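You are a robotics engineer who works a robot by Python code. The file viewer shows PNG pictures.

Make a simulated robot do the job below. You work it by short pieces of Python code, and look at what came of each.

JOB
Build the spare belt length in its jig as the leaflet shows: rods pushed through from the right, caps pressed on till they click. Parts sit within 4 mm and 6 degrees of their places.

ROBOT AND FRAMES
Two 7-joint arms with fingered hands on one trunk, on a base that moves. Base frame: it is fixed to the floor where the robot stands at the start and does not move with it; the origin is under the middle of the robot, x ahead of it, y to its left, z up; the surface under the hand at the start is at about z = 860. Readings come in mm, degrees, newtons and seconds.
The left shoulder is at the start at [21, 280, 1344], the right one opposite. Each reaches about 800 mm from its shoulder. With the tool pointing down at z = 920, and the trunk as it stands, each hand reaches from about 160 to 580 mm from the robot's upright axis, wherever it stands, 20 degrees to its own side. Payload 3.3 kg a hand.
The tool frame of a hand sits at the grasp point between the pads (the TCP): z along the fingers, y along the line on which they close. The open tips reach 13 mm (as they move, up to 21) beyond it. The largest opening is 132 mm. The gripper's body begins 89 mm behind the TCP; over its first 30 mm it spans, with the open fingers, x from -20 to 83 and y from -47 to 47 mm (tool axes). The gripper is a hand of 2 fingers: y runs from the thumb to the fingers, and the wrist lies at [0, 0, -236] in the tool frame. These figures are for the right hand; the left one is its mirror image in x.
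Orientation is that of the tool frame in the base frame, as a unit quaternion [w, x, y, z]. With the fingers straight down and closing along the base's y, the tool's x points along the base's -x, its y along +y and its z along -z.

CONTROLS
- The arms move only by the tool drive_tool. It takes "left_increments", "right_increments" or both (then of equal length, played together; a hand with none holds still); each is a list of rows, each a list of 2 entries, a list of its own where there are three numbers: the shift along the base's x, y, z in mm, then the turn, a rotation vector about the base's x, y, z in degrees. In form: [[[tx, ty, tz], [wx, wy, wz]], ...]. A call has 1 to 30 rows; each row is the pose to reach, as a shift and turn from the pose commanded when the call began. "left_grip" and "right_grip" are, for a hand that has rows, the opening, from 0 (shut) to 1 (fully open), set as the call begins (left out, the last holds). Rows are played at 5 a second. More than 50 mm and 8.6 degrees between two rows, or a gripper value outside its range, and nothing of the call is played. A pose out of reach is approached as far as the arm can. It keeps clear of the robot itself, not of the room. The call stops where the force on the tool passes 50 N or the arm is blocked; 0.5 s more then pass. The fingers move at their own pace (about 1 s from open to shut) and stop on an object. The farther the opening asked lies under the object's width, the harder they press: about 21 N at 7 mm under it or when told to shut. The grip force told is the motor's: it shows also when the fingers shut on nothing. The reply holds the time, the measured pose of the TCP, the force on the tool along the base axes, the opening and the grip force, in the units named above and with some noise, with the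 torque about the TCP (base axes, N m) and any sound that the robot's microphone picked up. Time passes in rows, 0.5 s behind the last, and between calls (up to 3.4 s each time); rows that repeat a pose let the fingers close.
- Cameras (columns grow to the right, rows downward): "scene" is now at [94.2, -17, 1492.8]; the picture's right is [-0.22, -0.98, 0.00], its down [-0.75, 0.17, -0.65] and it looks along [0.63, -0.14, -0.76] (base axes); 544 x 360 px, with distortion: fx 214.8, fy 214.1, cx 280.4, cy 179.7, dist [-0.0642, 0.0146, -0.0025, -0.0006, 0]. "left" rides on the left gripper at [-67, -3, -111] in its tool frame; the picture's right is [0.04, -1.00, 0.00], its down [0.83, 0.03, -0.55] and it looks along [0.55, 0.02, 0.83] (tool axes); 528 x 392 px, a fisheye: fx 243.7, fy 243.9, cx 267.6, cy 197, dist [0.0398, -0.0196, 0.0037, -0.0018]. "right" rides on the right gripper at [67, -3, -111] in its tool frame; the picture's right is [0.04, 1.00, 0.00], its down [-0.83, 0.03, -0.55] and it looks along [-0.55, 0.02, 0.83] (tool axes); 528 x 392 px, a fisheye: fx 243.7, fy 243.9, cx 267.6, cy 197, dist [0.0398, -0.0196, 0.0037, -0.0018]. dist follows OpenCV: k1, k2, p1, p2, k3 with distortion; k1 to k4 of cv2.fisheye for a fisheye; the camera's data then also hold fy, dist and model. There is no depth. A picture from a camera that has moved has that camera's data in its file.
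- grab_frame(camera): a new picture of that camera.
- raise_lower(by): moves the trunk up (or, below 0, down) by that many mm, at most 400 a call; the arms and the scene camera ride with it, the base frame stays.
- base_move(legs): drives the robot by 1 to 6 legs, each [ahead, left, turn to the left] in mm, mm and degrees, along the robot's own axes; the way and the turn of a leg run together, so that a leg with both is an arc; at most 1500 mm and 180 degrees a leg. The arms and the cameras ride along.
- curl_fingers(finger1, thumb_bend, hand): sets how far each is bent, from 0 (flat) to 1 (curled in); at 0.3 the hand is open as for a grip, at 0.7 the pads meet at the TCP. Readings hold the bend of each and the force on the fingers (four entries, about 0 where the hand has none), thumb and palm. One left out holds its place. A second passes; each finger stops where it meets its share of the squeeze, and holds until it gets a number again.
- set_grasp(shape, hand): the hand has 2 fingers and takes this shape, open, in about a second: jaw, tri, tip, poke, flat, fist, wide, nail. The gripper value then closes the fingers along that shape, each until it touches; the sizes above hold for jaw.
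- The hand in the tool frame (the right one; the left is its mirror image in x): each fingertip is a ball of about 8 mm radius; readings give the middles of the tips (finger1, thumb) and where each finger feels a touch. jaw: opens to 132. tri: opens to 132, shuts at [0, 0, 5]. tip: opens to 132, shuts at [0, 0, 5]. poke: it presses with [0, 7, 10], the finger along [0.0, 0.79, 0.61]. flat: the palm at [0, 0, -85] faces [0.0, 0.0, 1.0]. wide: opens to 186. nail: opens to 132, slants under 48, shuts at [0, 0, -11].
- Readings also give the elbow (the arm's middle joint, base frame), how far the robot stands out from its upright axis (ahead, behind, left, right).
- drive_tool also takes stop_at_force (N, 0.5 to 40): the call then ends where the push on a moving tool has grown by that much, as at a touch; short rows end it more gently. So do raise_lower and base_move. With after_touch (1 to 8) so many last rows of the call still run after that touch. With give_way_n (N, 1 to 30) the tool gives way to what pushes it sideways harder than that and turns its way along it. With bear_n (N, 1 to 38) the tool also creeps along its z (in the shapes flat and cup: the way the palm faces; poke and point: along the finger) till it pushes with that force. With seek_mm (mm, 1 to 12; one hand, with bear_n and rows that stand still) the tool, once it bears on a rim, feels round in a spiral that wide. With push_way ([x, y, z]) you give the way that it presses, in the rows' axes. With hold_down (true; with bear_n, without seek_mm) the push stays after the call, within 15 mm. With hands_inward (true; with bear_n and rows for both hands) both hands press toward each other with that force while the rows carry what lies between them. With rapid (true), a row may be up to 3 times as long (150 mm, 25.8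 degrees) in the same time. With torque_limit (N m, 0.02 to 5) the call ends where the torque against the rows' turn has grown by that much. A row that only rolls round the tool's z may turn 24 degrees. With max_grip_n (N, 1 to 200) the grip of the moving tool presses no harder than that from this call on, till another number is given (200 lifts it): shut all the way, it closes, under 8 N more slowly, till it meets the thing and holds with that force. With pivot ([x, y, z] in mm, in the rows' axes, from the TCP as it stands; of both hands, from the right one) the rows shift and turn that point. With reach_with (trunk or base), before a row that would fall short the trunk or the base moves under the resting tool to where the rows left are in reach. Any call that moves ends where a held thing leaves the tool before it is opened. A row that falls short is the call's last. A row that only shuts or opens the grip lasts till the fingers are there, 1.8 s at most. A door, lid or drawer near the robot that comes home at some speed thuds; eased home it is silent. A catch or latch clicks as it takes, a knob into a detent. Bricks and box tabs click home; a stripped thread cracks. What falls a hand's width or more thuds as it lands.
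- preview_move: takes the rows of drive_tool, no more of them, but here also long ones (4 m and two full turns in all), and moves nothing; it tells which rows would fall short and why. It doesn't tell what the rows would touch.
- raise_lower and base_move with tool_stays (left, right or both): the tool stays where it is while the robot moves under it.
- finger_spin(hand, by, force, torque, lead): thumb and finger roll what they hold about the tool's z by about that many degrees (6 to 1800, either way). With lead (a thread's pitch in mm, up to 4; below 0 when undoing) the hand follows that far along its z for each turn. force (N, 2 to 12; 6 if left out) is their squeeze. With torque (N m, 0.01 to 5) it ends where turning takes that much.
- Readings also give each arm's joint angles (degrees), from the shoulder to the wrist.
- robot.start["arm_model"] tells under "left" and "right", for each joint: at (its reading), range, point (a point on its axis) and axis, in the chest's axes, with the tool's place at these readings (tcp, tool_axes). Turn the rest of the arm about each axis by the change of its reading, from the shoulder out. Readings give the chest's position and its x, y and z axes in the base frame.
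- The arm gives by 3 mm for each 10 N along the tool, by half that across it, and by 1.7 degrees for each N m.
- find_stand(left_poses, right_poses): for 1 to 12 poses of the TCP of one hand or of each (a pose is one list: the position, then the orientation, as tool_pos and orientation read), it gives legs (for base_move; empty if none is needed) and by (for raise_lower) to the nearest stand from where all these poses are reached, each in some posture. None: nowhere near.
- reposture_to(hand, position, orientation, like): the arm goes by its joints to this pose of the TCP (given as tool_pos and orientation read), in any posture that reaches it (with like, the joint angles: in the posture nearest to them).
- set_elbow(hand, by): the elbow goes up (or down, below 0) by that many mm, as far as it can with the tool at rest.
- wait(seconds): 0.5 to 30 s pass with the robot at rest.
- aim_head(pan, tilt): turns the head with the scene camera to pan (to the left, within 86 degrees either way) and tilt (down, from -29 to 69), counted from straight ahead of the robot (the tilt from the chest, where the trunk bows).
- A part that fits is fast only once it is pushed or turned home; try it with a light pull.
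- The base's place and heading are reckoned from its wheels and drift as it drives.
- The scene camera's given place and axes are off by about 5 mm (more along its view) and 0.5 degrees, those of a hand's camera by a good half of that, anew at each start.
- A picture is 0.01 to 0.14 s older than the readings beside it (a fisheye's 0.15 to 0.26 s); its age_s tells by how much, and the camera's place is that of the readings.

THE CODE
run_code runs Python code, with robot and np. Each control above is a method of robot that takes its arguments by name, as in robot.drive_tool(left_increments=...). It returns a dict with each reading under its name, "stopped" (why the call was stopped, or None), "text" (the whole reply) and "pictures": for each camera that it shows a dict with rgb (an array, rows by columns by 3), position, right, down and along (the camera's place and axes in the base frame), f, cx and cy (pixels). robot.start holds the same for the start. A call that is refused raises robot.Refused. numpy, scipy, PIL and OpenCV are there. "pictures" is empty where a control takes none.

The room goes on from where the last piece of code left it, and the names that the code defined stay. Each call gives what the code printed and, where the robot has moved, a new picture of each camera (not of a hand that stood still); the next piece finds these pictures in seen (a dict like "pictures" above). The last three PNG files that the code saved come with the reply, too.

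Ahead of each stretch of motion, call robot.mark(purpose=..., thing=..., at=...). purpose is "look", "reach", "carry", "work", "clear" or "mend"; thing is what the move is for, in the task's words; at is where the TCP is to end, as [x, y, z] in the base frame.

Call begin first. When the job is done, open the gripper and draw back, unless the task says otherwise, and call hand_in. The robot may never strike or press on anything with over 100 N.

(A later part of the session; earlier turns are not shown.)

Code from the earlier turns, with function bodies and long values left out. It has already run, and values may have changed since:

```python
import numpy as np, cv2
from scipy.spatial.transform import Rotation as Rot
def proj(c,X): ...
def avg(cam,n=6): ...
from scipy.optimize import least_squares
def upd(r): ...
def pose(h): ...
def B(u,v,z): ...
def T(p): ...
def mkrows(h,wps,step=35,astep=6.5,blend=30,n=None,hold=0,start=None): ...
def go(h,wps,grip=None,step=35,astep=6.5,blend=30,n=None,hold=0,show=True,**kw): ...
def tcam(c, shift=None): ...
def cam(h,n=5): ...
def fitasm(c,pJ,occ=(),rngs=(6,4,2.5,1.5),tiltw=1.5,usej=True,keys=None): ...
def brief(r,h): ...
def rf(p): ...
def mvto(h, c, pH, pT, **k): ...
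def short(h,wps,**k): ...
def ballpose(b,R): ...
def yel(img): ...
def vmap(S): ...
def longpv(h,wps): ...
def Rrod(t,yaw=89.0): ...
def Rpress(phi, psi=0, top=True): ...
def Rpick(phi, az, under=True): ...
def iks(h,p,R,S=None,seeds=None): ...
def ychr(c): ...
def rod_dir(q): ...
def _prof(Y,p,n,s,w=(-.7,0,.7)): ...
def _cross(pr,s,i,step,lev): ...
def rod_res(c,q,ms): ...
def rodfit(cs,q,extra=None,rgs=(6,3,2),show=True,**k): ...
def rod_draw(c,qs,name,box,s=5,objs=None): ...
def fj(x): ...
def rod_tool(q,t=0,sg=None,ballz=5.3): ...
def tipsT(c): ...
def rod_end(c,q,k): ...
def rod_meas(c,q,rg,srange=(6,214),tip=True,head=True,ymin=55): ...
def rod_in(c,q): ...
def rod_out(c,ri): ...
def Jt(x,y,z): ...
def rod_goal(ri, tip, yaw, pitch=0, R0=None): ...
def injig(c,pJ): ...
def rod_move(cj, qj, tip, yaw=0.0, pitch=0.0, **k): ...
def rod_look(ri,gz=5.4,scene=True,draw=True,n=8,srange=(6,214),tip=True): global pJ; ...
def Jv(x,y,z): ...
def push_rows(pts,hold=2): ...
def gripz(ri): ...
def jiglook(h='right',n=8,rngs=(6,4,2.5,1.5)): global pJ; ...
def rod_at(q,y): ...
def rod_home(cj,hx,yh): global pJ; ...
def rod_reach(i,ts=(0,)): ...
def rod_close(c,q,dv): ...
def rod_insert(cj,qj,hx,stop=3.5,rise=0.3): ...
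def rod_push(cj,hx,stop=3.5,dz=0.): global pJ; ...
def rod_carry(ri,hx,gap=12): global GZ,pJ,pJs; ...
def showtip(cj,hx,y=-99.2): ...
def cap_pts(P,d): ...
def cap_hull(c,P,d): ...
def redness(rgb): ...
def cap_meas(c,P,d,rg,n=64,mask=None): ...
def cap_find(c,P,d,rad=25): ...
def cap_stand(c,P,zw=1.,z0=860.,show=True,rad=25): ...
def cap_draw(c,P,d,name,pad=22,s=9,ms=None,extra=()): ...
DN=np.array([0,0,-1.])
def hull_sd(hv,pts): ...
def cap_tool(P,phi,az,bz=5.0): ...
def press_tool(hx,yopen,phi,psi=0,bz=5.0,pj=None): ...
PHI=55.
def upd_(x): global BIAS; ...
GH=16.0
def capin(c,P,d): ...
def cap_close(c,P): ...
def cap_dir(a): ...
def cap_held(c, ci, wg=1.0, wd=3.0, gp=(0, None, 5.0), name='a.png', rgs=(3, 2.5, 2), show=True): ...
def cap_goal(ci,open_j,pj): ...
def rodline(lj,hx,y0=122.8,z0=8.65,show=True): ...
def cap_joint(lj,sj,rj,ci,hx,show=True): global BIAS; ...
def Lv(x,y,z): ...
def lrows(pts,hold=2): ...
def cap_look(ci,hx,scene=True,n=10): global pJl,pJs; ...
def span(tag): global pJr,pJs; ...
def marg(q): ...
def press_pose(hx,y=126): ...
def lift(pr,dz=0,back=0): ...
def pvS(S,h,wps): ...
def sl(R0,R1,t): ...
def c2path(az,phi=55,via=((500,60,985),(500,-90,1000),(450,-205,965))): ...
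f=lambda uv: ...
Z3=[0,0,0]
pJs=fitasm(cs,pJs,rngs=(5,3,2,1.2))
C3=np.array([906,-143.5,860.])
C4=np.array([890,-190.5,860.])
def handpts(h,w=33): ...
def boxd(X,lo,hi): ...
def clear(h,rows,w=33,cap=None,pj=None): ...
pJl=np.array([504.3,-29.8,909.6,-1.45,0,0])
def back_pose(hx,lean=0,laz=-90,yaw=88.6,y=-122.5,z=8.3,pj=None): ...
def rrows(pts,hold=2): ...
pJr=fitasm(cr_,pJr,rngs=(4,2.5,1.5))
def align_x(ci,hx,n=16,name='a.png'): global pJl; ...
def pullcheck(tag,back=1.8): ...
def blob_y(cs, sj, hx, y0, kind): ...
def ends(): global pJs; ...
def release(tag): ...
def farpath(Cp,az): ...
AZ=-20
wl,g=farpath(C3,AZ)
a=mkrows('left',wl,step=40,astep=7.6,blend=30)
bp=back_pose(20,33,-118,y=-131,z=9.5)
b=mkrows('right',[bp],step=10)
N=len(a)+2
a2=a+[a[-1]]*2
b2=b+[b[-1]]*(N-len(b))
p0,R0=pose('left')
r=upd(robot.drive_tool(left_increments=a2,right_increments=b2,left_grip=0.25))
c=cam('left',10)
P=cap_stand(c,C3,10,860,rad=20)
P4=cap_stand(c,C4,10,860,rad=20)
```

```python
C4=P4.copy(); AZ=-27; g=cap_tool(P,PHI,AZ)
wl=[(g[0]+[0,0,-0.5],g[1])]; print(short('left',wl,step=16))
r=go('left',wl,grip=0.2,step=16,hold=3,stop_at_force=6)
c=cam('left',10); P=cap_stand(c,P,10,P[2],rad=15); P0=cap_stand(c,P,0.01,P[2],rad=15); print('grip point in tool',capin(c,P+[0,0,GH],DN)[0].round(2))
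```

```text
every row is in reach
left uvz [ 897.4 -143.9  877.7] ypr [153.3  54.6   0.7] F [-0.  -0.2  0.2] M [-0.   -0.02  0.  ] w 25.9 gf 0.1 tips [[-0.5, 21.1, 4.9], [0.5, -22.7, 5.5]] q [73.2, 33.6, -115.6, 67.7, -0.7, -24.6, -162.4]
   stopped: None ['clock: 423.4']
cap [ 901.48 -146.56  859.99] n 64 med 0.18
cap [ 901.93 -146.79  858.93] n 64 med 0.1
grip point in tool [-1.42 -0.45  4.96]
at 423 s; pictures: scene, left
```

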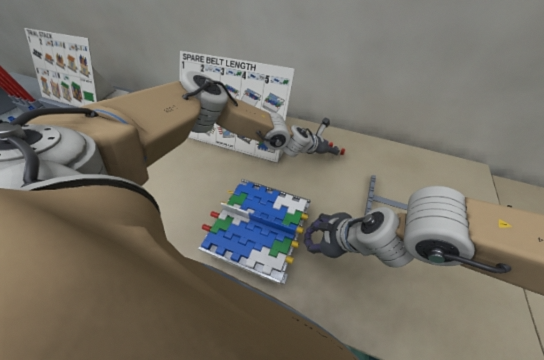

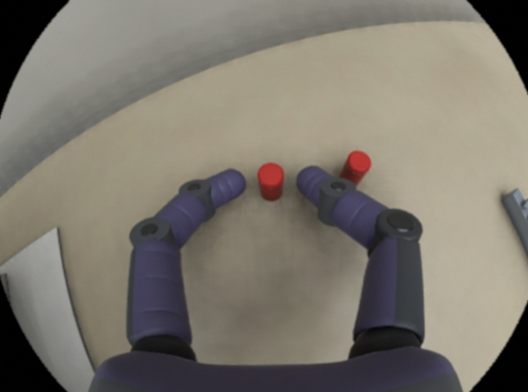

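```python
P=(P+P0)/2
ci=capin(c,P,DN); c=cap_close(c,P); ci=(np.array([0,-0.5,5.])+GH*ci[1],ci[1]); ci=cap_held(c,ci)
C4=cap_stand(c,C4,10,859.7,rad=20)
def farback(ci,hx):
    goal=cap_goal(ci,[hx-.6,137,8.2],pJl); p0,R0=pose('left'); gu=T(goal[0])[0]
    return [(p0+[0,0,25]-R0[:,2]*8,R0),(B(830,-105,950),sl(R0,goal[1],.08)),(B(710,-10,990),sl(R0,goal[1],.4)),(B(gu+55,125,985),sl(R0,goal[1],.9)),(goal[0]+Lv(2,8,12),goal[1]),goal],goal
hx=20; wl,goal=farback(ci,hx)
a=mkrows('left',wl,step=38,astep=7.6,blend=25); print(len(a),clear('left',a,10,ci))
print(robot.preview_move(left_increments=a)['text'][:200])
```

```text
dv [ 0.95 -0.43  0.65]
left uvz [ 897.3 -144.8  879.2] ypr [153.5  54.7   0.7] F [0.1 0.1 0.1] M [ 0.02 -0.03  0.02] w 10.2 gf 12.3 tips [[-0.4, 11.8, 5.3], [0.3, -11.7, 4.0]] q [73.3, 33.5, -115.5, 67.5, -0.9, -24.5, -162.3]
   stopped: None ['clock: 424.9']
[[0.0, 7.0, 4.7], [-1.5, -6.5, 4.2]]
cap in tool: grip [0.78 0.06 4.45] open end [13.9  -0.08 13.6 ] phi 55.1 skew -0.5 n 45 med 0.05
cap [ 884.55 -193.36  859.7 ] n 53 med 0.18
21 [(102, 14), (111, 38), (122, 56), (124, 68), (128, 76), (125, 83), (121, 90), (104, 98), (91, 104), (78, 107), (65, 108), (56, 108), (50, 109), (43, 108), (41, 108), (43, 108), (46, 109), (41, 103), (27, 87), (10, 59), (4, 49)]
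every row is in reach
left fingertips at the last pose, as now bent (base frame): [[529.0, -45.0, 918.0], [552.0, -52.0, 919.0]]
at 425 s; pictures: scene, left, a.png
```

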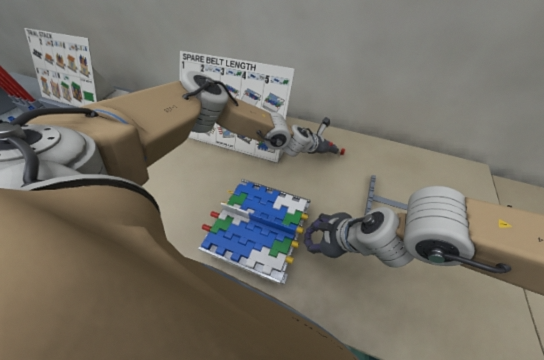

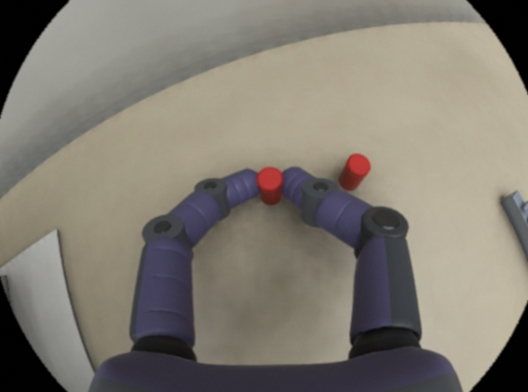

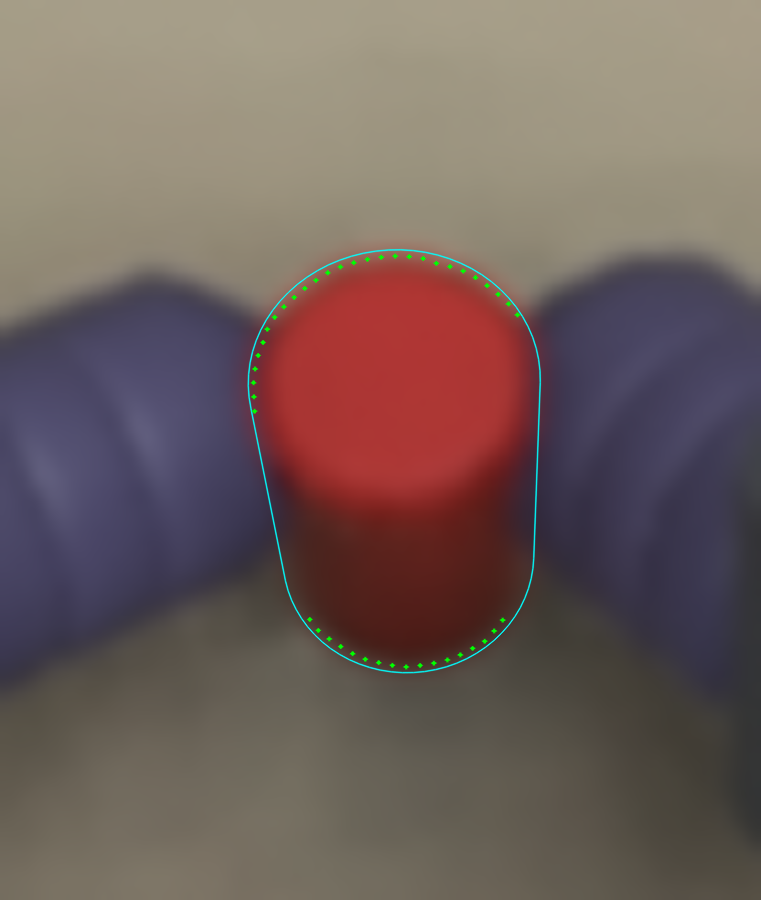

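```python
def rtips():
    global pJr
    cr_=cam('right',10); p=np.array(pJr); p[4:]=0; pJr=fitasm(cr_,p,rngs=(4,2.5,1.5)); rj=injig(cr_,pJr); t=rj['tp']+5*rj['tR'][:,2]; print('right tips in jig',t.round(2)); return t
t=rtips(); dr=np.array([hx+.3,-122.3,8.8])-t; print(dr)
N=len(a)+3; a2=a+[a[-1]]*3; b=rrows([dr*k for k in (.3,.6,.85,1)],hold=0); b2=[[Z3,Z3]]*(N-3-len(b))+b+[b[-1]]*3
if np.abs(dr).max()<14:
    robot.mark(purpose='carry',thing='third cap to the third rod',at=[float(x) for x in goal[0]])
    r=upd(robot.drive_tool(left_increments=a2,right_increments=b2)); brief(r,'both')
    lj,ci,Pc,dc=cap_look(ci,hx); rx=rodline(lj,hx); t=rtips(); print(align_x(ci,hx))
```

```text
asm [503.62 -32.62 909.36  -1.7   -0.36  -0.16] n 684 med 0.24
right tips in jig [  19.76 -128.57    8.25]
[0.54028261 6.26869261 0.55463537]
left uvz [529.3 127.1 920.4] ypr [-92.4 -34.7   0.2] F [ 0.1 -0.2 -0.2] M [ 0.01 -0.01  0.  ] w 10.2 gf 12.2 tips [[-0.4, 11.8, 5.3], [0.3, -11.7, 4.0]] q [94.8, 108.4, -114.6, 116.7, -57.0, 21.2, -64.1]
right uvz [ 519.5 -157.5  922.4] ypr [ 92.9 -28.9 -16.2] F [-0.1 -0.1 -0. ] M [ 0.01 -0.02  0.01] w 0.3 gf 12.3 tips [[-0.2, 4.8, 5.6], [0.3, -6.0, 4.4]] q [87.0, -9.0, -107.0, 94.1, -42.1, -15.5, -11.3]
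   stopped: None ['clock: 430.9']
cap in tool: grip [0.69 0.08 4.49] open end [13.84 -0.03 13.59] phi 55.3 skew -0.4 n 37 med 0.07
asm [503.95 -31.65 908.21  -1.41  -0.29  -0.07] n 479 med 0.22
mouth in jig (hand camera) [ 21.18 140.21   8.95] +bias [ 21.18 142.81   9.85] dir [-0.008 -1.    -0.002]
asm [497.81 -33.18 909.14  -1.1   -0.22  -0.22] n 966 med 0.22
scene shift [ 0.15 -0.1  -0.  ] n 48 -> [ 21.33 140.1    8.95]
rod x 20.57 n 2
asm [504.23 -32.26 909.24  -1.63  -0.51  -0.17] n 677 med 0.26
right tips in jig [  20.16 -122.39    8.42]
asm [503.96 -31.59 908.22  -1.42  -0.3   -0.07] n 479 med 0.23
rod x [20.46 20.46 20.47 20.49] cap x (mouth..end) [20.56 20.48 20.48 20.86 21.04] model [ 21.16 140.16   8.93] [-0.008 -1.    -0.002]
-0.04093493238056567
at 431 s; pictures: scene, right, left, b.png, a.png
```

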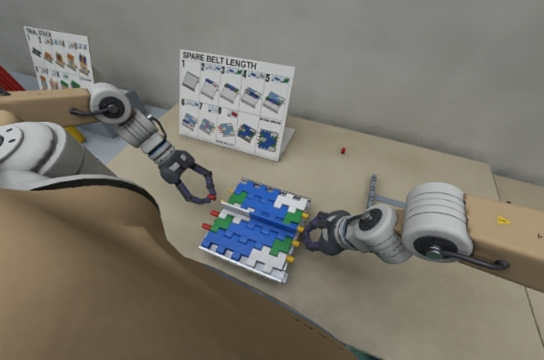

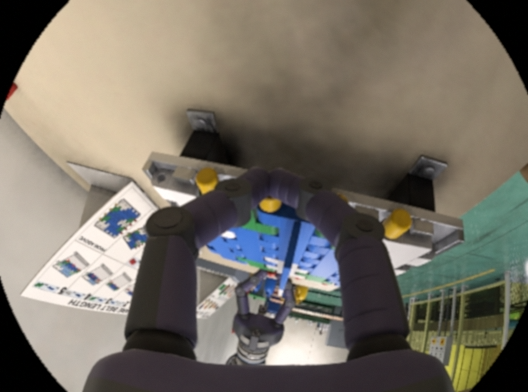

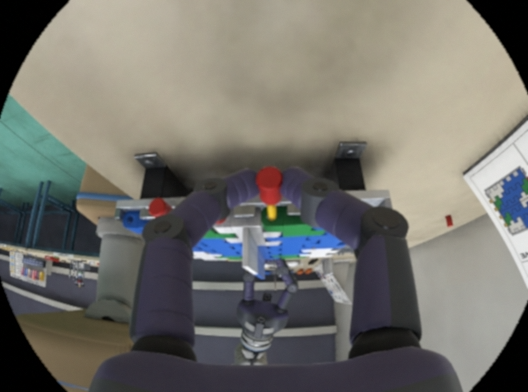

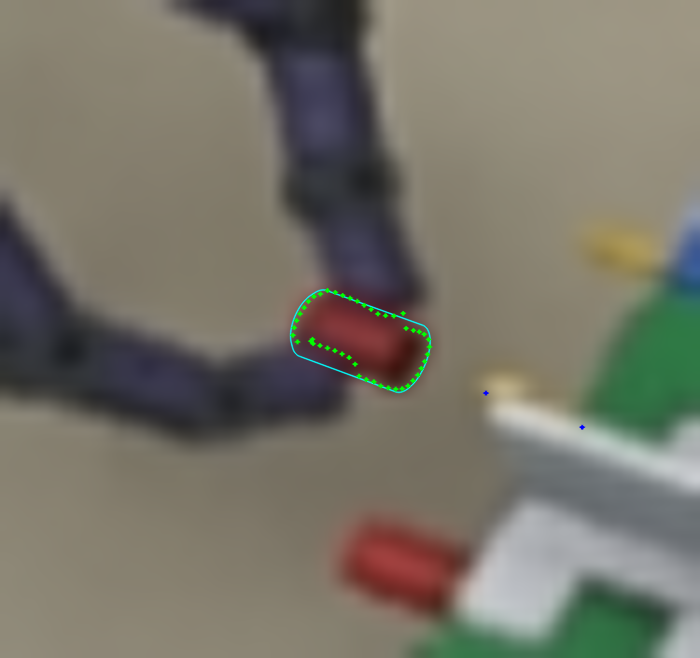

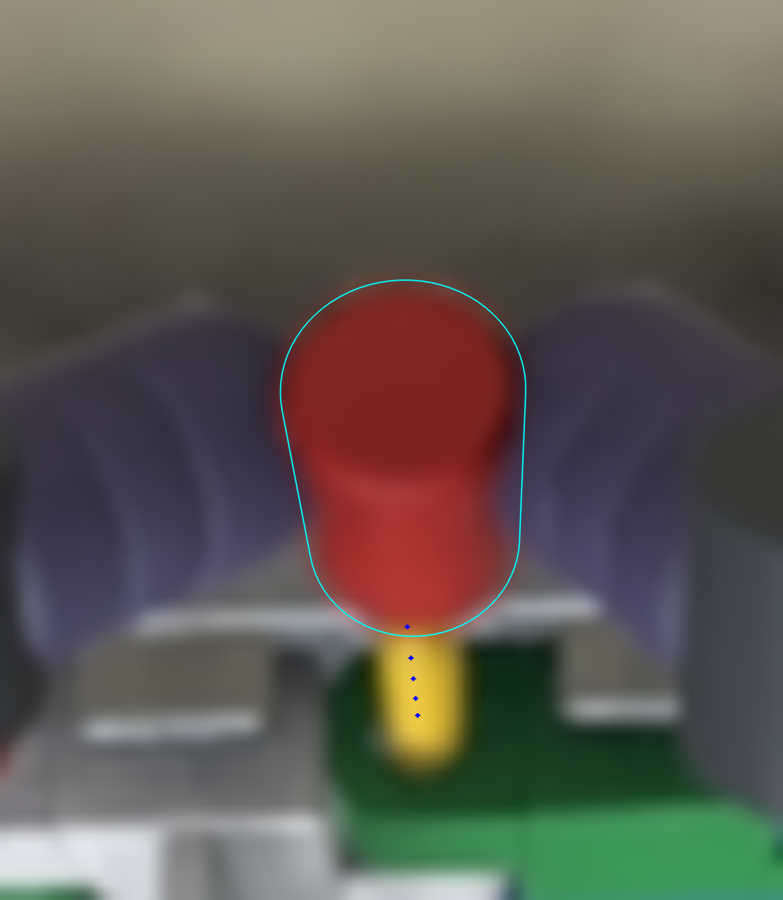

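```python
d=np.array([-0.3,-14.3,-0.3])
r=upd(robot.drive_tool(left_increments=lrows([d*k for k in (.35,.7,.92,1)],hold=2),stop_at_force=2.5)); brief(r,'both')
lj,ci,Pc,dc=cap_look(ci,hx); print(align_x(ci,hx))
```

```text
left uvz [528.6 112.9 921.7] ypr [-92.4 -34.7   0.2] F [-0.5  0.2 -0. ] M [0.01 0.01 0.01] w 10.2 gf 11.8 tips [[-0.4, 11.8, 5.3], [0.3, -11.7, 4.0]] q [94.9, 107.6, -115.3, 119.5, -55.2, 19.1, -60.9]
right uvz [ 520.  -157.6  922.2] ypr [ 92.9 -28.9 -16.2] F [-0.3 -1.3  0. ] M [-0.02  0.03  0.01] w 0.3 gf 11.8 tips [[-0.2, 4.8, 5.6], [0.3, -6.0, 4.4]] q [86.9, -9.1, -107.1, 94.0, -42.1, -15.4, -11.4]
   stopped: None ['clock: 432.3']
cap in tool: grip [0.69 0.06 4.5 ] open end [14.1  -0.17 13.24] phi 56.9 skew -0.8 n 34 med 0.15
asm [504.38 -31.38 908.85  -1.38  -0.02  -0.04] n 474 med 0.22
mouth in jig (hand camera) [ 20.61 125.67  10.06] +bias [ 20.61 128.27  10.96] dir [-0.001 -1.     0.027]
asm [498.   -33.05 908.98  -1.1   -0.16  -0.19] n 961 med 0.22
scene shift [ 0.06 -0.44 -0.14] n 48 -> [ 20.68 125.23   9.92]
asm [504.4  -31.36 908.85  -1.36  -0.03  -0.04] n 475 med 0.22
rod x [20.32 20.34 20.52 20.59] cap x (mouth..end) [20.08 20.   19.95 20.22 20.4 ] model [ 20.64 125.63  10.05] [ 0.    -1.     0.027]
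0.4336286890960501
at 432 s; pictures: scene, left, b.png, a.png
```

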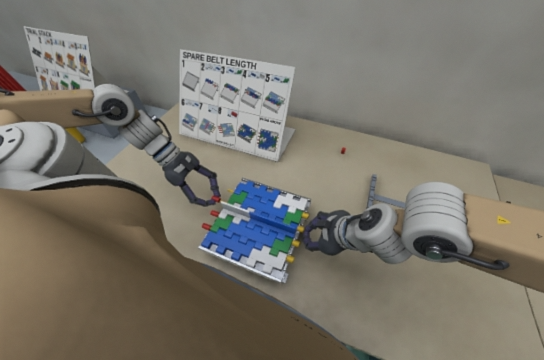

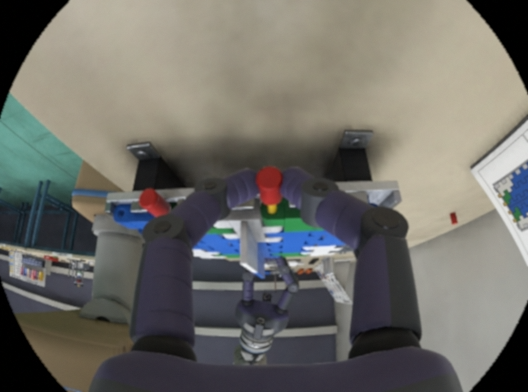

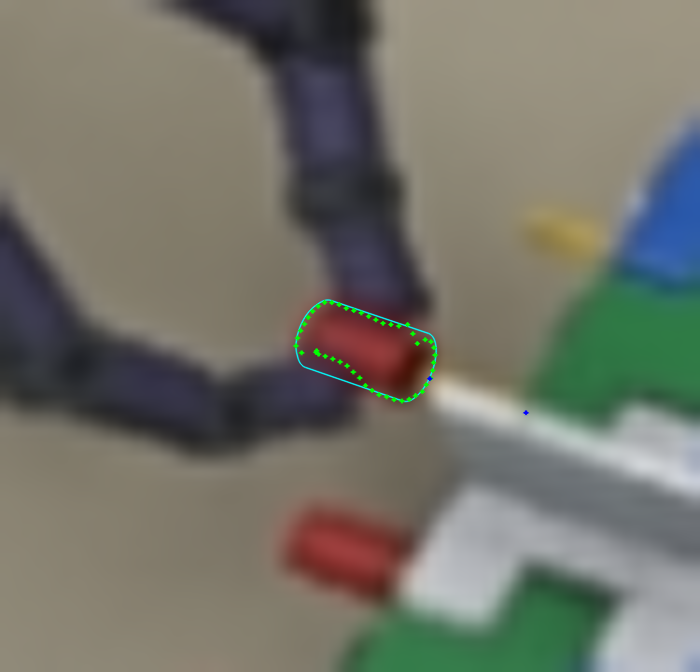

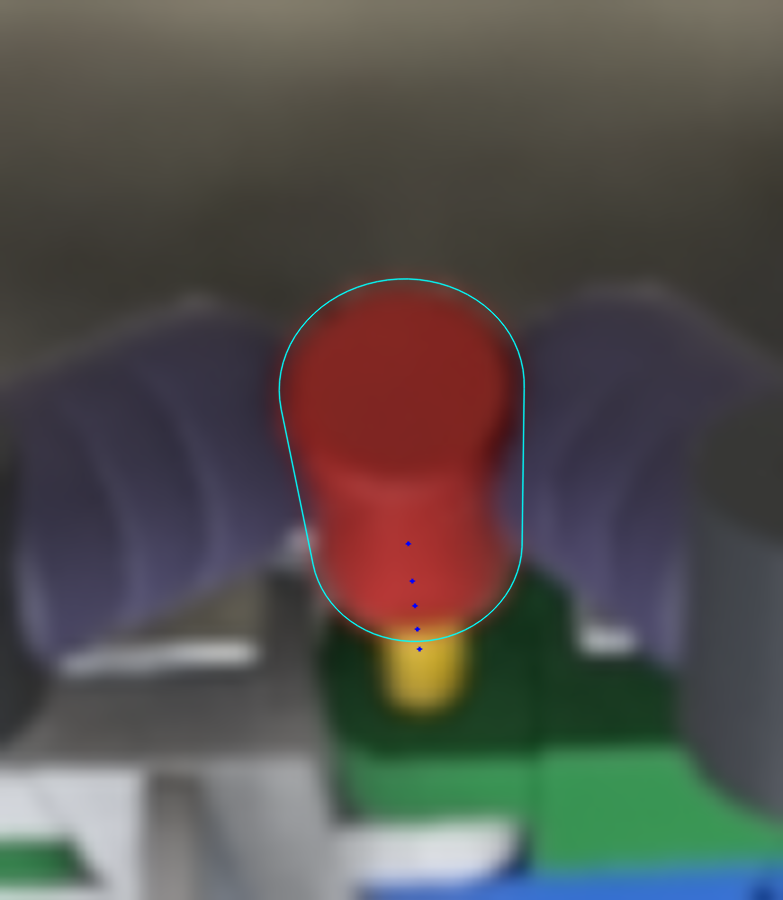

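```python
robot.mark(purpose='work',thing='press the third cap on till it clicks',at=[float(x) for x in pose('left')[0]+Lv(0,-24,-1)])
r=upd(robot.drive_tool(left_increments=lrows([(0,-.5,-1.0)]+[(0,-y,-1.0) for y in (2,4,6,9,13,17,20,23,26,28)]),stop_at_force=5)); brief(r,'both')
rj,lj=span('after push'); ends()
```

```text
left uvz [526.8  89.2 921.9] ypr [-92.4 -34.8   0.2] F [ 0.   2.2 -0.2] M [-0.01  0.02  0.05] w 10.8 gf 11.2 tips [[-0.4, 11.8, 5.3], [0.3, -11.7, 4.0]] q [94.6, 105.6, -116.4, 123.4, -52.1, 15.8, -56.1]
right uvz [ 519.  -158.1  923.4] ypr [ 92.9 -28.9 -16.2] F [ 0.5 -1.8 -0.4] M [ 0.01 -0.03 -0.02] w 0.3 gf 12.0 tips [[-0.2, 4.8, 5.6], [0.3, -6.0, 4.4]] q [86.9, -8.8, -107.1, 94.0, -42.0, -15.3, -11.6]
   stopped: stopped in row 11 (left hand): the force on the tool changed by as much as was asked; the commanded pose now lies on the row's line, as far along as the tool got ['clock: 435.1', 'heard: snap', "stopped in row 11 (left hand): the force on the tool changed by as much as was asked; the commanded pose now lies on the row's line, as far along as the tool got"]
asm [503.17 -31.7  910.65  -1.48  -0.52  -0.03] n 691 med 0.26
asm [503.97 -31.51 909.65  -1.27  -0.13  -0.1 ] n 479 med 0.21
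after push right tcp [  19.2  -125.99   12.53] mouth [ 19.88 102.18   9.74] grip in tool [0.53 0.42 4.59]
asm [497.82 -33.11 909.25  -1.08  -0.21  -0.22] n 970 med 0.22
heads [array([ -59.7, -108. ]), array([ -19.7, -108.1]), array([  20.6, -108.3]), array([  60.3, -106.4])]
caps  [array([-59.8, 117.8]), array([-19.9, 117.3]), array([ 22.8, 119.8]), None]
at 435 s; pictures: scene, left
```

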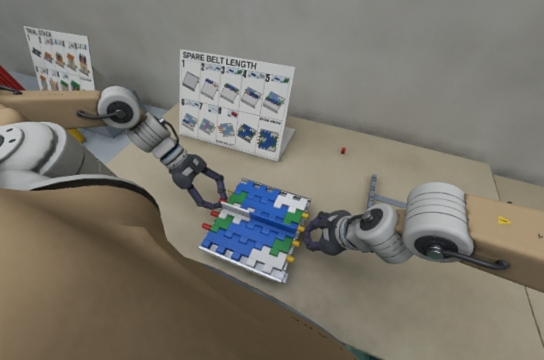

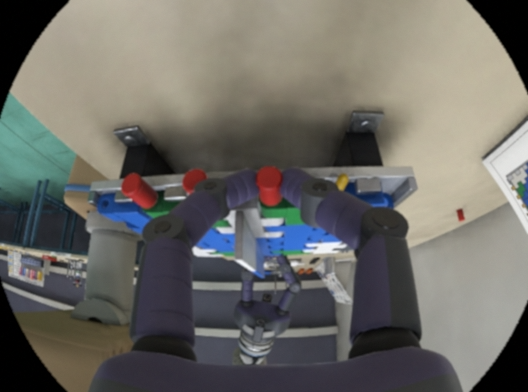

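```python
def pullcheck(tag,back=2.2):
    robot.mark(purpose='work',thing='light pull on the '+tag,at=[float(x) for x in pose('left')[0]])
    rows=lrows([(0,y,0) for y in (2,3.5,5,6.5,8,9.5,9.5-back)],hold=1)
    r=upd(robot.drive_tool(left_increments=rows,stop_at_force=4.5,after_touch=2)); brief(r,'both')
    return r
r=pullcheck('third cap'); rj,lj=span('after pull'); ends()
```

```text
left uvz [525.9  90.5 920.9] ypr [-92.4 -34.7   0.2] F [ 0.4 -1.1  0.9] M [ 0.01 -0.02  0.03] w 11.2 gf 12.2 tips [[0.3, 12.2, 4.0], [0.3, -11.7, 4.0]] q [94.1, 105.7, -116.4, 123.1, -51.8, 16.0, -56.6]
right uvz [ 519.  -157.6  923.3] ypr [ 92.9 -28.9 -16.2] F [-0.7 -0.3 -0.6] M [ 0.01 -0.02  0.  ] w 0.3 gf 11.6 tips [[-0.2, 4.8, 5.6], [0.3, -6.0, 4.4]] q [86.9, -8.9, -107.1, 93.9, -41.9, -15.3, -11.7]
   stopped: None ['clock: 436.9', 'a touch in row 4; it went on from row 7']
asm [503.61 -31.81 910.65  -1.05  -0.39  -0.11] n 701 med 0.25
asm [503.62 -32.61 909.11  -1.08  -0.21   0.05] n 486 med 0.21
after pull right tcp [  17.81 -125.51   12.28] mouth [ 19.95 104.32   9.08] grip in tool [ 0.85 -0.    4.41]
asm [497.77 -33.15 909.16  -1.15  -0.25  -0.24] n 963 med 0.22
heads [array([ -59.6, -108.1]), array([ -19. , -108.3]), array([  22.1, -107.3]), array([  61.2, -106.3])]
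caps  [array([-59.8, 117.8]), array([-20.1, 117.3]), array([ 22.1, 121. ]), None]
at 437 s; pictures: scene
```

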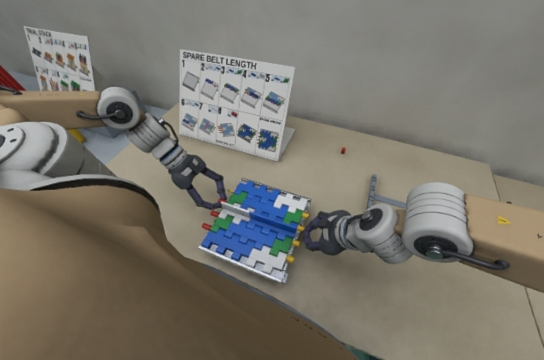

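```python
r=upd(robot.drive_tool(left_increments=lrows([(0,-1,0),(0,-1.8,0)],hold=1),right_increments=rrows([(0,-3,0),(1,-7,0),(4,-10,0)],hold=0))); brief(r,'both')
r=release('third cap'); ends()
AZ=-20; wl,g=farpath(C4,AZ); wl[1]=(B(715,-50,990),wl[1][1])
a=mkrows('left',wl,step=40,astep=7.6,blend=30); print(len(a),clear('left',a))
bp=back_pose(60,33,-118,y=-131,z=9.5)
b=mkrows('right',[bp],step=10); print(len(b),clear('right',b,0))
N=len(a)+2; a2=a+[a[-1]]*2; b2=b+[b[-1]]*(N-len(b))
print(robot.preview_move(left_increments=a2,right_increments=b2)['text'][:300])
```

```text
left uvz [525.3  89.1 920.4] ypr [-92.4 -34.7   0.2] F [-0.7  0.1 -0.6] M [0.01 0.03 0.01] w 11.2 gf 12.7 tips [[0.3, 12.2, 4.0], [0.3, -11.7, 4.0]] q [94.2, 105.5, -116.4, 123.6, -51.7, 15.7, -56.0]
right uvz [ 523.  -168.2  923.5] ypr [ 92.9 -28.9 -16.2] F [ 0.3  0.1 -0.8] M [0.02 0.04 0.03] w 0.3 gf 12.4 tips [[-0.2, 4.8, 5.6], [0.3, -6.0, 4.4]] q [87.1, -7.2, -107.2, 94.5, -41.6, -14.7, -12.7]
   stopped: None ['clock: 438.0']
left uvz [527.3 109.1 945.6] ypr [-92.5 -34.7   0.4] F [-0.4  0.6 -0.7] M [0.   0.   0.03] w 19.2 gf 0.0 tips [[-0.6, 17.1, 5.2], [-0.3, -17.9, 3.7]] q [94.2, 109.3, -108.2, 122.9, -59.8, 20.7, -57.6]
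   stopped: None ['clock: 439.9']
asm [497.83 -33.25 909.15  -1.11  -0.28  -0.3 ] n 965 med 0.2
heads [array([ -59.5, -108.1]), array([ -18.1, -108.3]), array([  21.1, -109.9]), array([  61. , -106.5])]
caps  [array([-60.5, 118.1]), array([-21.3, 117.8]), array([ 22.1, 119.2]), None]
20 [(19, 82), (36, 98), (47, 109), (50, 113), (47, 112), (43, 111), (44, 110), (48, 109), (52, 108), (60, 108), (70, 108), (83, 107), (96, 105), (108, 100), (113, 93), (115, 86), (105, 79), (97, 69), (85, 49), (78, 36)]
5 [(4, 48), (3, 48), (2, 48), (1, 48), (1, 48)]
every row is in reach
left fingertips at the last pose, as now bent (base frame): [[765.0, -429.0, 907.0], [743.0, -456.0, 908.0]]
right fingertips at the last pose, as now bent (base frame): [[476.0, -329.0, 918.0], [486.0, -333.0, 921.0]]
at 440 s; pictures: scene, right, left
```

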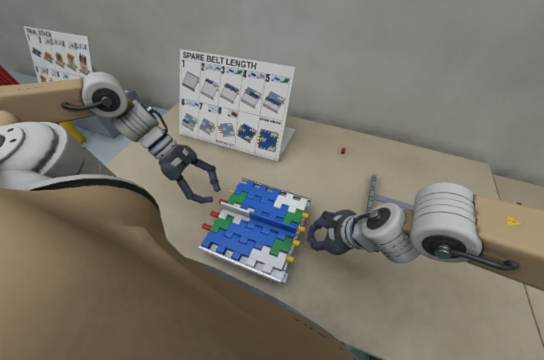

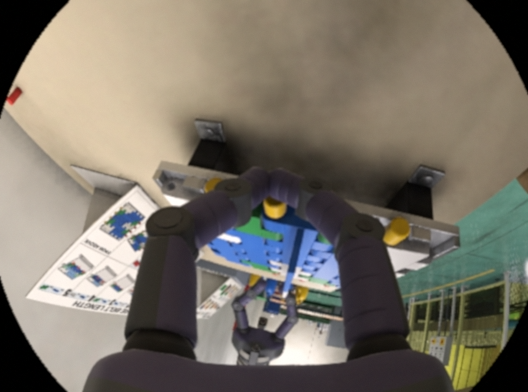

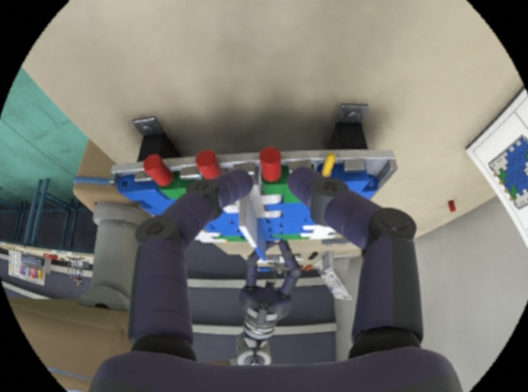

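```python
t=rtips(); dn=np.array([21,-122.9,8.6])-t; db=np.array([60,-129.5,8.6])-t; print(dn,db)
pts=[dn*.45,dn*.8,dn,dn,dn+[2,-5,0],dn+[10,-8,0],db+[-20,-1.5,0],db+[-9,-.7,0],db]
b=rrows(pts,hold=0); b2=b+[b[-1]]*(N-len(b))
tx=robot.preview_move(left_increments=a2,right_increments=b2)['text']; print(tx[:60])
if 'every row is in reach' in tx and np.abs(dn).max()<13:
    robot.mark(purpose='reach',thing='fourth cap (the right hand seats the third rod on its way)',at=[float(x) for x in g[0]])
    r=upd(robot.drive_tool(left_increments=a2,right_increments=b2,left_grip=0.23)); brief(r,'both')
    c=cam('left',10); P=cap_stand(c,C4,10,859.7,rad=20); P0=cap_stand(c,P,0.01,860); ends()
```

```text
asm [503.73 -32.86 910.27  -0.96  -0.32  -0.1 ] n 701 med 0.24
right tips in jig [  23.12 -132.38    8.28]
[-2.11774294  9.47739009  0.32457552] [36.88225706  2.87739009  0.32457552]
every row is in reach
left fingertips at the last pose, as n
left uvz [ 852.3 -182.5  909.8] ypr [159.9  55.   -0.4] F [ 0.7 -0.2 -0.1] M [-0.01 -0.    0.02] w 30.7 gf 0.0 tips [[0.6, 22.5, 3.9], [0.9, -24.1, 4.1]] q [82.3, 29.1, -119.1, 84.2, -15.0, -46.2, -143.7]
right uvz [ 559.1 -165.7  923.1] ypr [ 92.9 -28.9 -16.2] F [0.  0.2 0. ] M [ 0.02 -0.    0.  ] w 0.3 gf 11.8 tips [[-0.2, 4.8, 5.6], [0.3, -6.0, 4.4]] q [87.3, -9.8, -106.8, 84.5, -41.2, -8.4, -17.1]
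   stopped: None ['clock: 444.5']
cap [ 885.26 -192.55  859.7 ] n 64 med 0.1
cap [ 885.47 -192.61  859.32] n 64 med 0.05
asm [497.67 -33.19 908.85  -1.11  -0.29  -0.32] n 947 med 0.19
heads [array([ -59.2, -108. ]), array([ -18. , -108.3]), array([  21.5, -108.5]), array([  61.6, -106.5])]
caps  [array([-60.2, 118.3]), array([-21. , 117.7]), array([ 22.1, 120.2]), None]
at 444 s; pictures: scene, right, left
```

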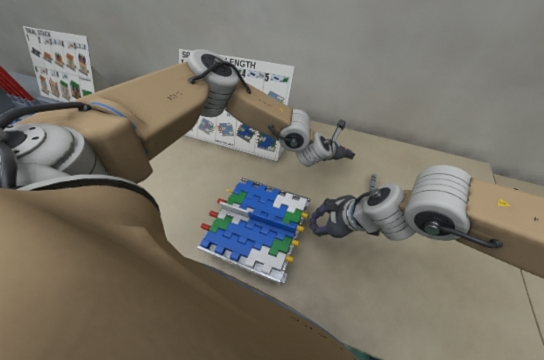

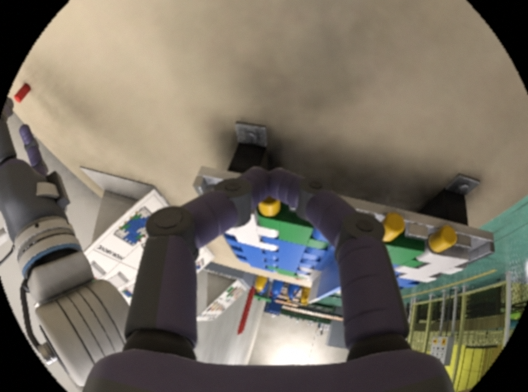

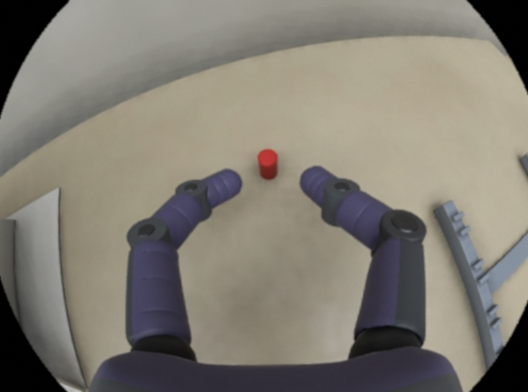

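```python
g=cap_tool(P,PHI,AZ)
r=go('left',[(g[0],g[1])],step=16,hold=3,stop_at_force=6)
c=cam('left',10); P=cap_stand(c,P,10,P[2],rad=15); P0=cap_stand(c,P,0.01,P[2],rad=15); gp=capin(c,P+[0,0,GH],DN)[0]; print('grip point in tool',gp.round(2))
if np.linalg.norm(gp-[0,0,5])<3.5:
    P=(P+P0)/2
    ci=capin(c,P,DN); c=cap_close(c,P); ci=(np.array([0,-0.5,5.])+GH*ci[1],ci[1]); ci=cap_held(c,ci)
    hx=60; wl,goal=farback(ci,hx); wl[1]=(B(815,-145,950),wl[1][1]); wl[2]=(B(705,-25,990),wl[2][1]); wl[3]=(B(610,128,982),wl[3][1])
    a=mkrows('left',wl,step=38,astep=7.6,blend=25); print(len(a),clear('left',a,10,ci))
    print(robot.preview_move(left_increments=a)['text'][:200])
    p0,R0=pose('left')
    for t,wv in a[::2]:
        R=Rot.from_rotvec(np.radians(wv)).as_matrix()@R0; print(T(p0+t).round(0),T(p0+t-236*R[:,2]).round(0),T(p0+t+R@[-67,0,-111]).round(0))
```

```text
left uvz [ 879.  -190.9  877.5] ypr [160.   55.   -0.2] F [-0.  -0.1 -0.2] M [-0.05  0.02 -0.01] w 30.7 gf 0.0 tips [[0.6, 22.5, 3.9], [0.9, -24.1, 4.1]] q [77.8, 23.3, -120.9, 69.3, -9.8, -38.4, -145.6]
   stopped: None ['clock: 446.9']
cap [ 883.59 -193.48  859.69] n 64 med 0.17
cap [ 884.11 -193.66  858.56] n 64 med 0.1
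grip point in tool [-1.51 -0.91  5.32]
dv [ 1.18 -0.86  0.49]
left uvz [ 881.9 -191.4  879.2] ypr [160.   55.   -0.2] F [ 0.1 -0.2 -0.1] M [-0.03 -0.01  0.03] w 10.0 gf 12.3 tips [[0.4, 9.8, 4.5], [0.4, -14.7, 4.0]] q [77.8, 23.1, -120.8, 68.7, -10.0, -38.0, -145.6]
   stopped: None ['clock: 448.5']
[[0.1, 5.0, 4.2], [0.2, -7.9, 3.7]]
cap in tool: grip [ 0.79 -1.98  4.54] open end [13.96 -2.22 13.63] phi 55.4 skew -0.8 n 44 med 0.03
21 [(84, 13), (98, 37), (108, 54), (114, 67), (121, 75), (118, 82), (114, 90), (99, 97), (89, 104), (78, 107), (68, 107), (59, 108), (53, 108), (48, 107), (43, 107), (42, 106), (43, 106), (46, 101), (32, 87), (8, 57), (2, 47)]
every row is in reach
left fingertips at the last pose, as now bent (base frame): [[566.0, -59.0, 916.0], [588.0, -67.0, 917.0]]
[ 877. -190.  899.] [ 695. -124. 1034.] [ 828. -172. 1018.]
[ 830. -156.  940.] [ 655.  -98. 1087.] [ 790. -135. 1061.]
[ 788. -115.  960.] [ 628.  -65. 1126.] [ 761.  -87. 1084.]
[749. -73. 974.] [ 611.  -28. 1160.] [ 738.  -35. 1097.]
[713. -33. 987.] [ 599.   13. 1188.] [ 714.   18. 1106.]
[687.   4. 988.] [ 599.   57. 1201.] [ 698.   69. 1100.]
[666.  38. 987.] [ 604.  103. 1205.] [ 682.  117. 1088.]
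[645.  72. 985.] [ 607.  153. 1203.] [ 663.  165. 1074.]
[623. 106. 983.] [ 606.  207. 1196.] [ 639.  211. 1058.]
[593. 129. 961.] [ 591.  252. 1163.] [ 602.  244. 1022.]
[566. 123. 920.] [ 571.  257. 1115.] [570. 242. 974.]
at 449 s; pictures: scene, left, a.png
```

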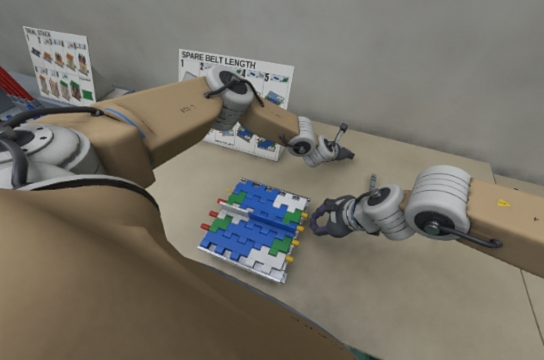

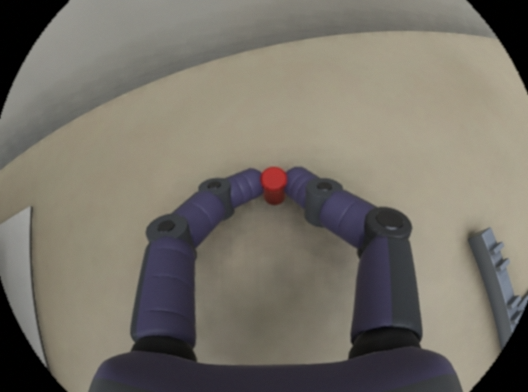

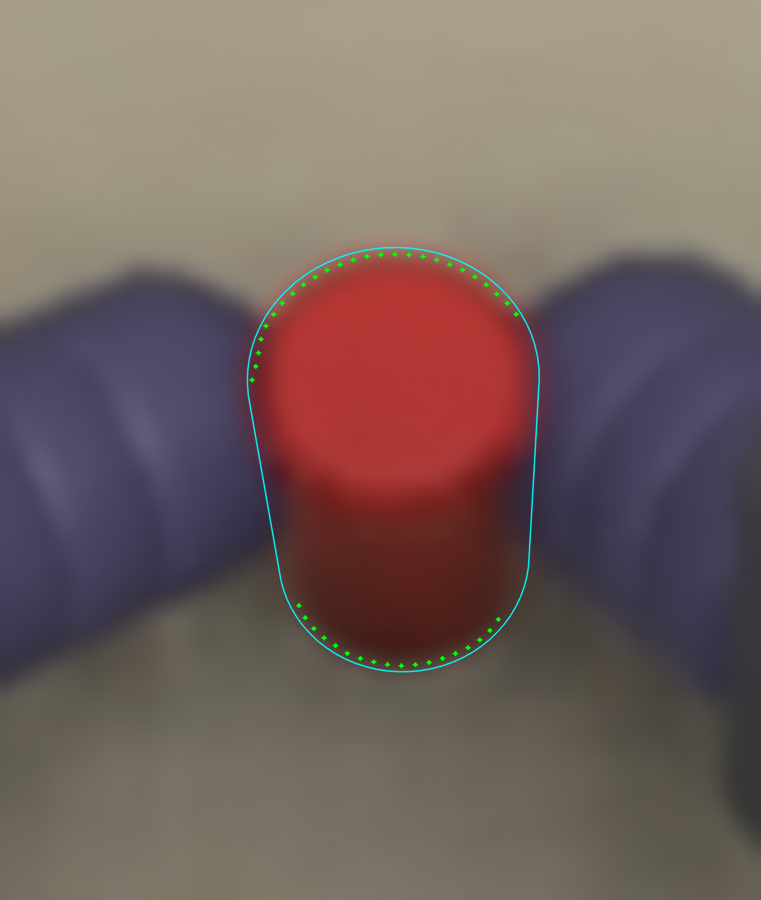

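```python
t=rtips(); dr=np.array([hx+.5,-122.0,8.8])-t; print(dr)
N=len(a)+3; a2=a+[a[-1]]*3; b=rrows([dr*k for k in (.3,.6,.85,1)],hold=0); b2=[[Z3,Z3]]*(N-3-len(b))+b+[b[-1]]*3
if np.abs(dr).max()<14:
    robot.mark(purpose='carry',thing='fourth cap to the far rod',at=[float(x) for x in goal[0]])
    r=upd(robot.drive_tool(left_increments=a2,right_increments=b2)); brief(r,'both')
    lj,ci,Pc,dc=cap_look(ci,hx); rx=rodline(lj,hx); t=rtips(); print(align_x(ci,hx))
```

```text
asm [504.34 -32.2  909.37  -1.04  -0.31  -0.08] n 583 med 0.22
right tips in jig [  58.64 -130.27    8.92]
[ 1.8568598   8.26566893 -0.11852828]
left uvz [564.3 123.5 922.2] ypr [-92.2 -34.5   0.3] F [-0.3 -0.2 -0.2] M [ 0.03  0.02 -0.01] w 9.3 gf 12.0 tips [[0.4, 9.8, 4.5], [-0.1, -13.2, 4.0]] q [82.1, 101.1, -104.3, 111.5, -51.7, 23.8, -60.7]
right uvz [ 563.2 -157.8  922.2] ypr [ 92.9 -28.9 -16.2] F [0.2 0.2 0.2] M [ 0.02 -0.    0.02] w 0.3 gf 12.2 tips [[-0.2, 4.8, 5.6], [0.3, -6.0, 4.4]] q [87.0, -11.1, -106.8, 82.2, -41.1, -7.6, -17.6]
   stopped: None ['clock: 453.6']
cap in tool: grip [ 0.64 -1.74  4.65] open end [13.9  -1.91 13.6 ] phi 56.0 skew -0.6 n 35 med 0.1
asm [503.5  -30.73 909.98  -1.54  -0.25  -0.11] n 465 med 0.26
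mouth in jig (hand camera) [ 58.39 136.64   8.88] +bias [ 58.39 139.24   9.78] dir [ 0.003 -1.     0.006]
asm [497.87 -33.07 908.75  -1.09  -0.34  -0.25] n 969 med 0.21
scene shift [0.7  0.1  0.09] n 48 -> [ 59.09 136.74   8.97]
rod x 58.18 n 5
asm [505.3  -31.18 908.68  -1.17  -0.33  -0.01] n 633 med 0.22
right tips in jig [  61.8  -123.02    8.95]
asm [503.48 -30.73 909.98  -1.54  -0.26  -0.1 ] n 469 med 0.26
rod x [58.25 58.25 58.24 58.23] cap x (mouth..end) [57.8  57.74 57.74 58.   58.1 ] model [ 58.4  136.63   8.86] [ 0.002 -1.     0.006]
0.477888072747767
at 454 s; pictures: scene, right, left, b.png, a.png
```

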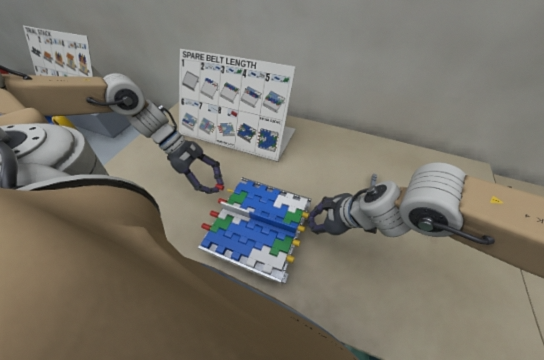

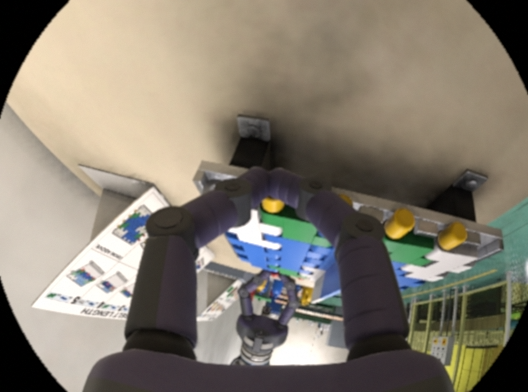

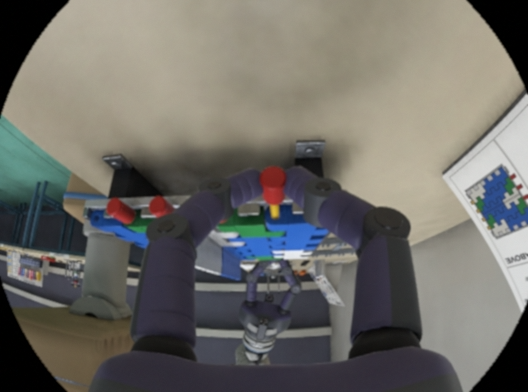

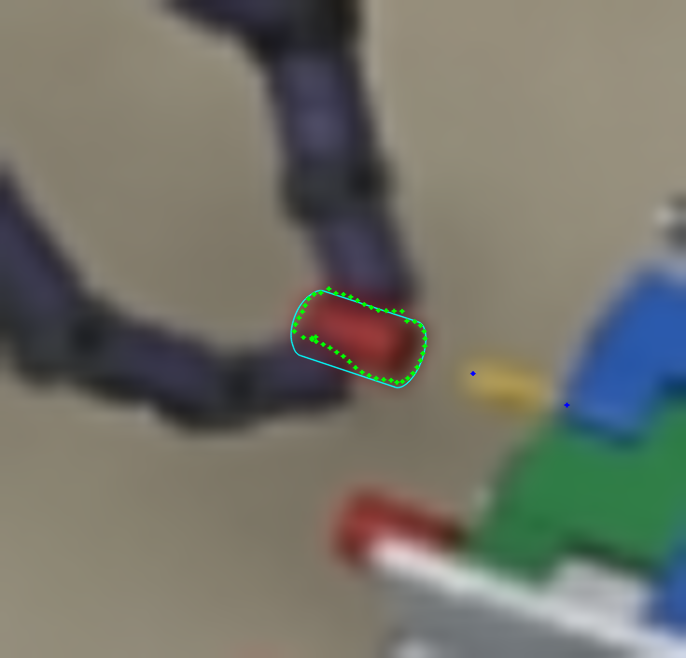

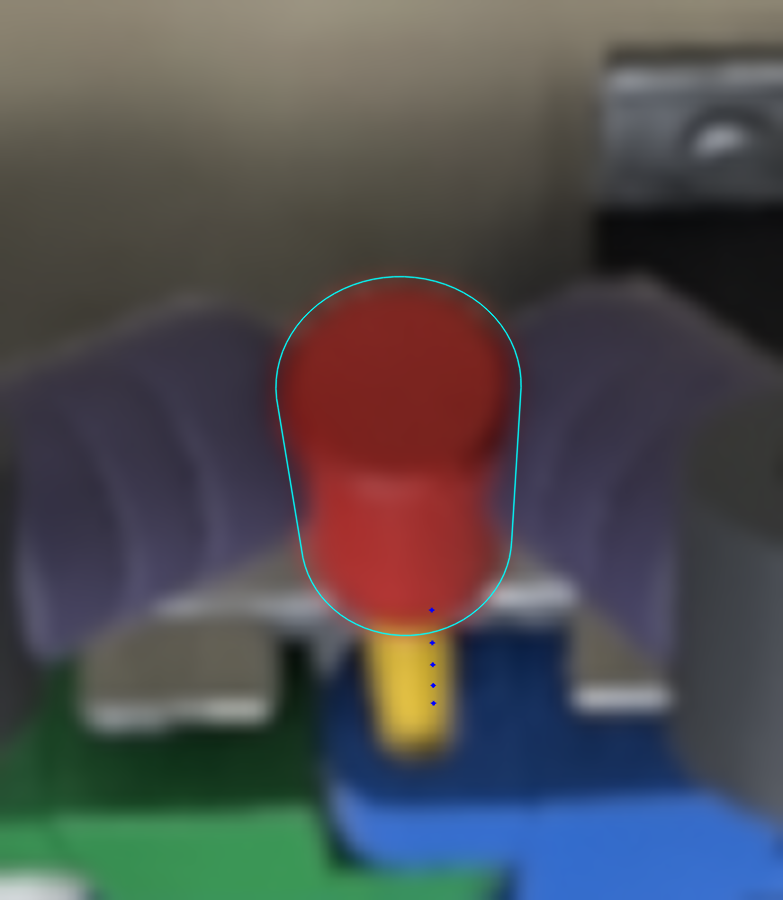

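```python
d=np.array([0.1,-10.5,-0.6])
r=upd(robot.drive_tool(left_increments=lrows([d*k for k in (.45,.85,1)],hold=2),right_increments=rrows([(0,.5,0),(0,1,0),(0,1,0)],hold=2),stop_at_force=2.5)); brief(r,'both')
lj,ci,Pc,dc=cap_look(ci,hx); print(align_x(ci,hx))
```

```text
left uvz [565.2 113.1 921.5] ypr [-92.2 -34.5   0.3] F [ 0.  -0.3 -0.6] M [-0.02 -0.02  0.01] w 9.6 gf 11.8 tips [[0.4, 9.8, 4.5], [-0.1, -13.2, 4.0]] q [82.0, 100.5, -104.5, 113.1, -50.6, 22.5, -58.8]
right uvz [ 562.  -157.   922.4] ypr [ 92.9 -28.9 -16.2] F [-0.1 -1.3 -0.3] M [-0.05 -0.05  0.01] w 0.3 gf 11.8 tips [[-0.2, 4.8, 5.6], [0.3, -6.0, 4.4]] q [87.0, -11.4, -106.8, 81.9, -41.2, -7.6, -17.6]
   stopped: None ['clock: 454.8']
cap in tool: grip [ 0.71 -1.6   4.67] open end [14.04 -1.81 13.52] phi 56.4 skew -0.8 n 35 med 0.18
asm [504.74 -31.54 909.79  -1.37  -0.22  -0.05] n 505 med 0.25
mouth in jig (hand camera) [ 58.6  126.77   8.4 ] +bias [ 58.6  129.37   9.3 ] dir [ 0.002 -1.     0.015]
asm [497.79 -33.13 909.02  -1.06  -0.37  -0.22] n 972 med 0.2
scene shift [0.32 0.18 0.12] n 48 -> [ 58.92 126.95   8.52]
asm [504.75 -31.65 909.77  -1.37  -0.22  -0.06] n 500 med 0.25
rod x [58.82 58.83 58.83 58.85] cap x (mouth..end) [58.03 57.92 57.89 58.03 58.21] model [ 58.6  126.83   8.44] [ 0.003 -1.     0.017]
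0.885302094371248
at 455 s; pictures: scene, left, b.png, a.png
```

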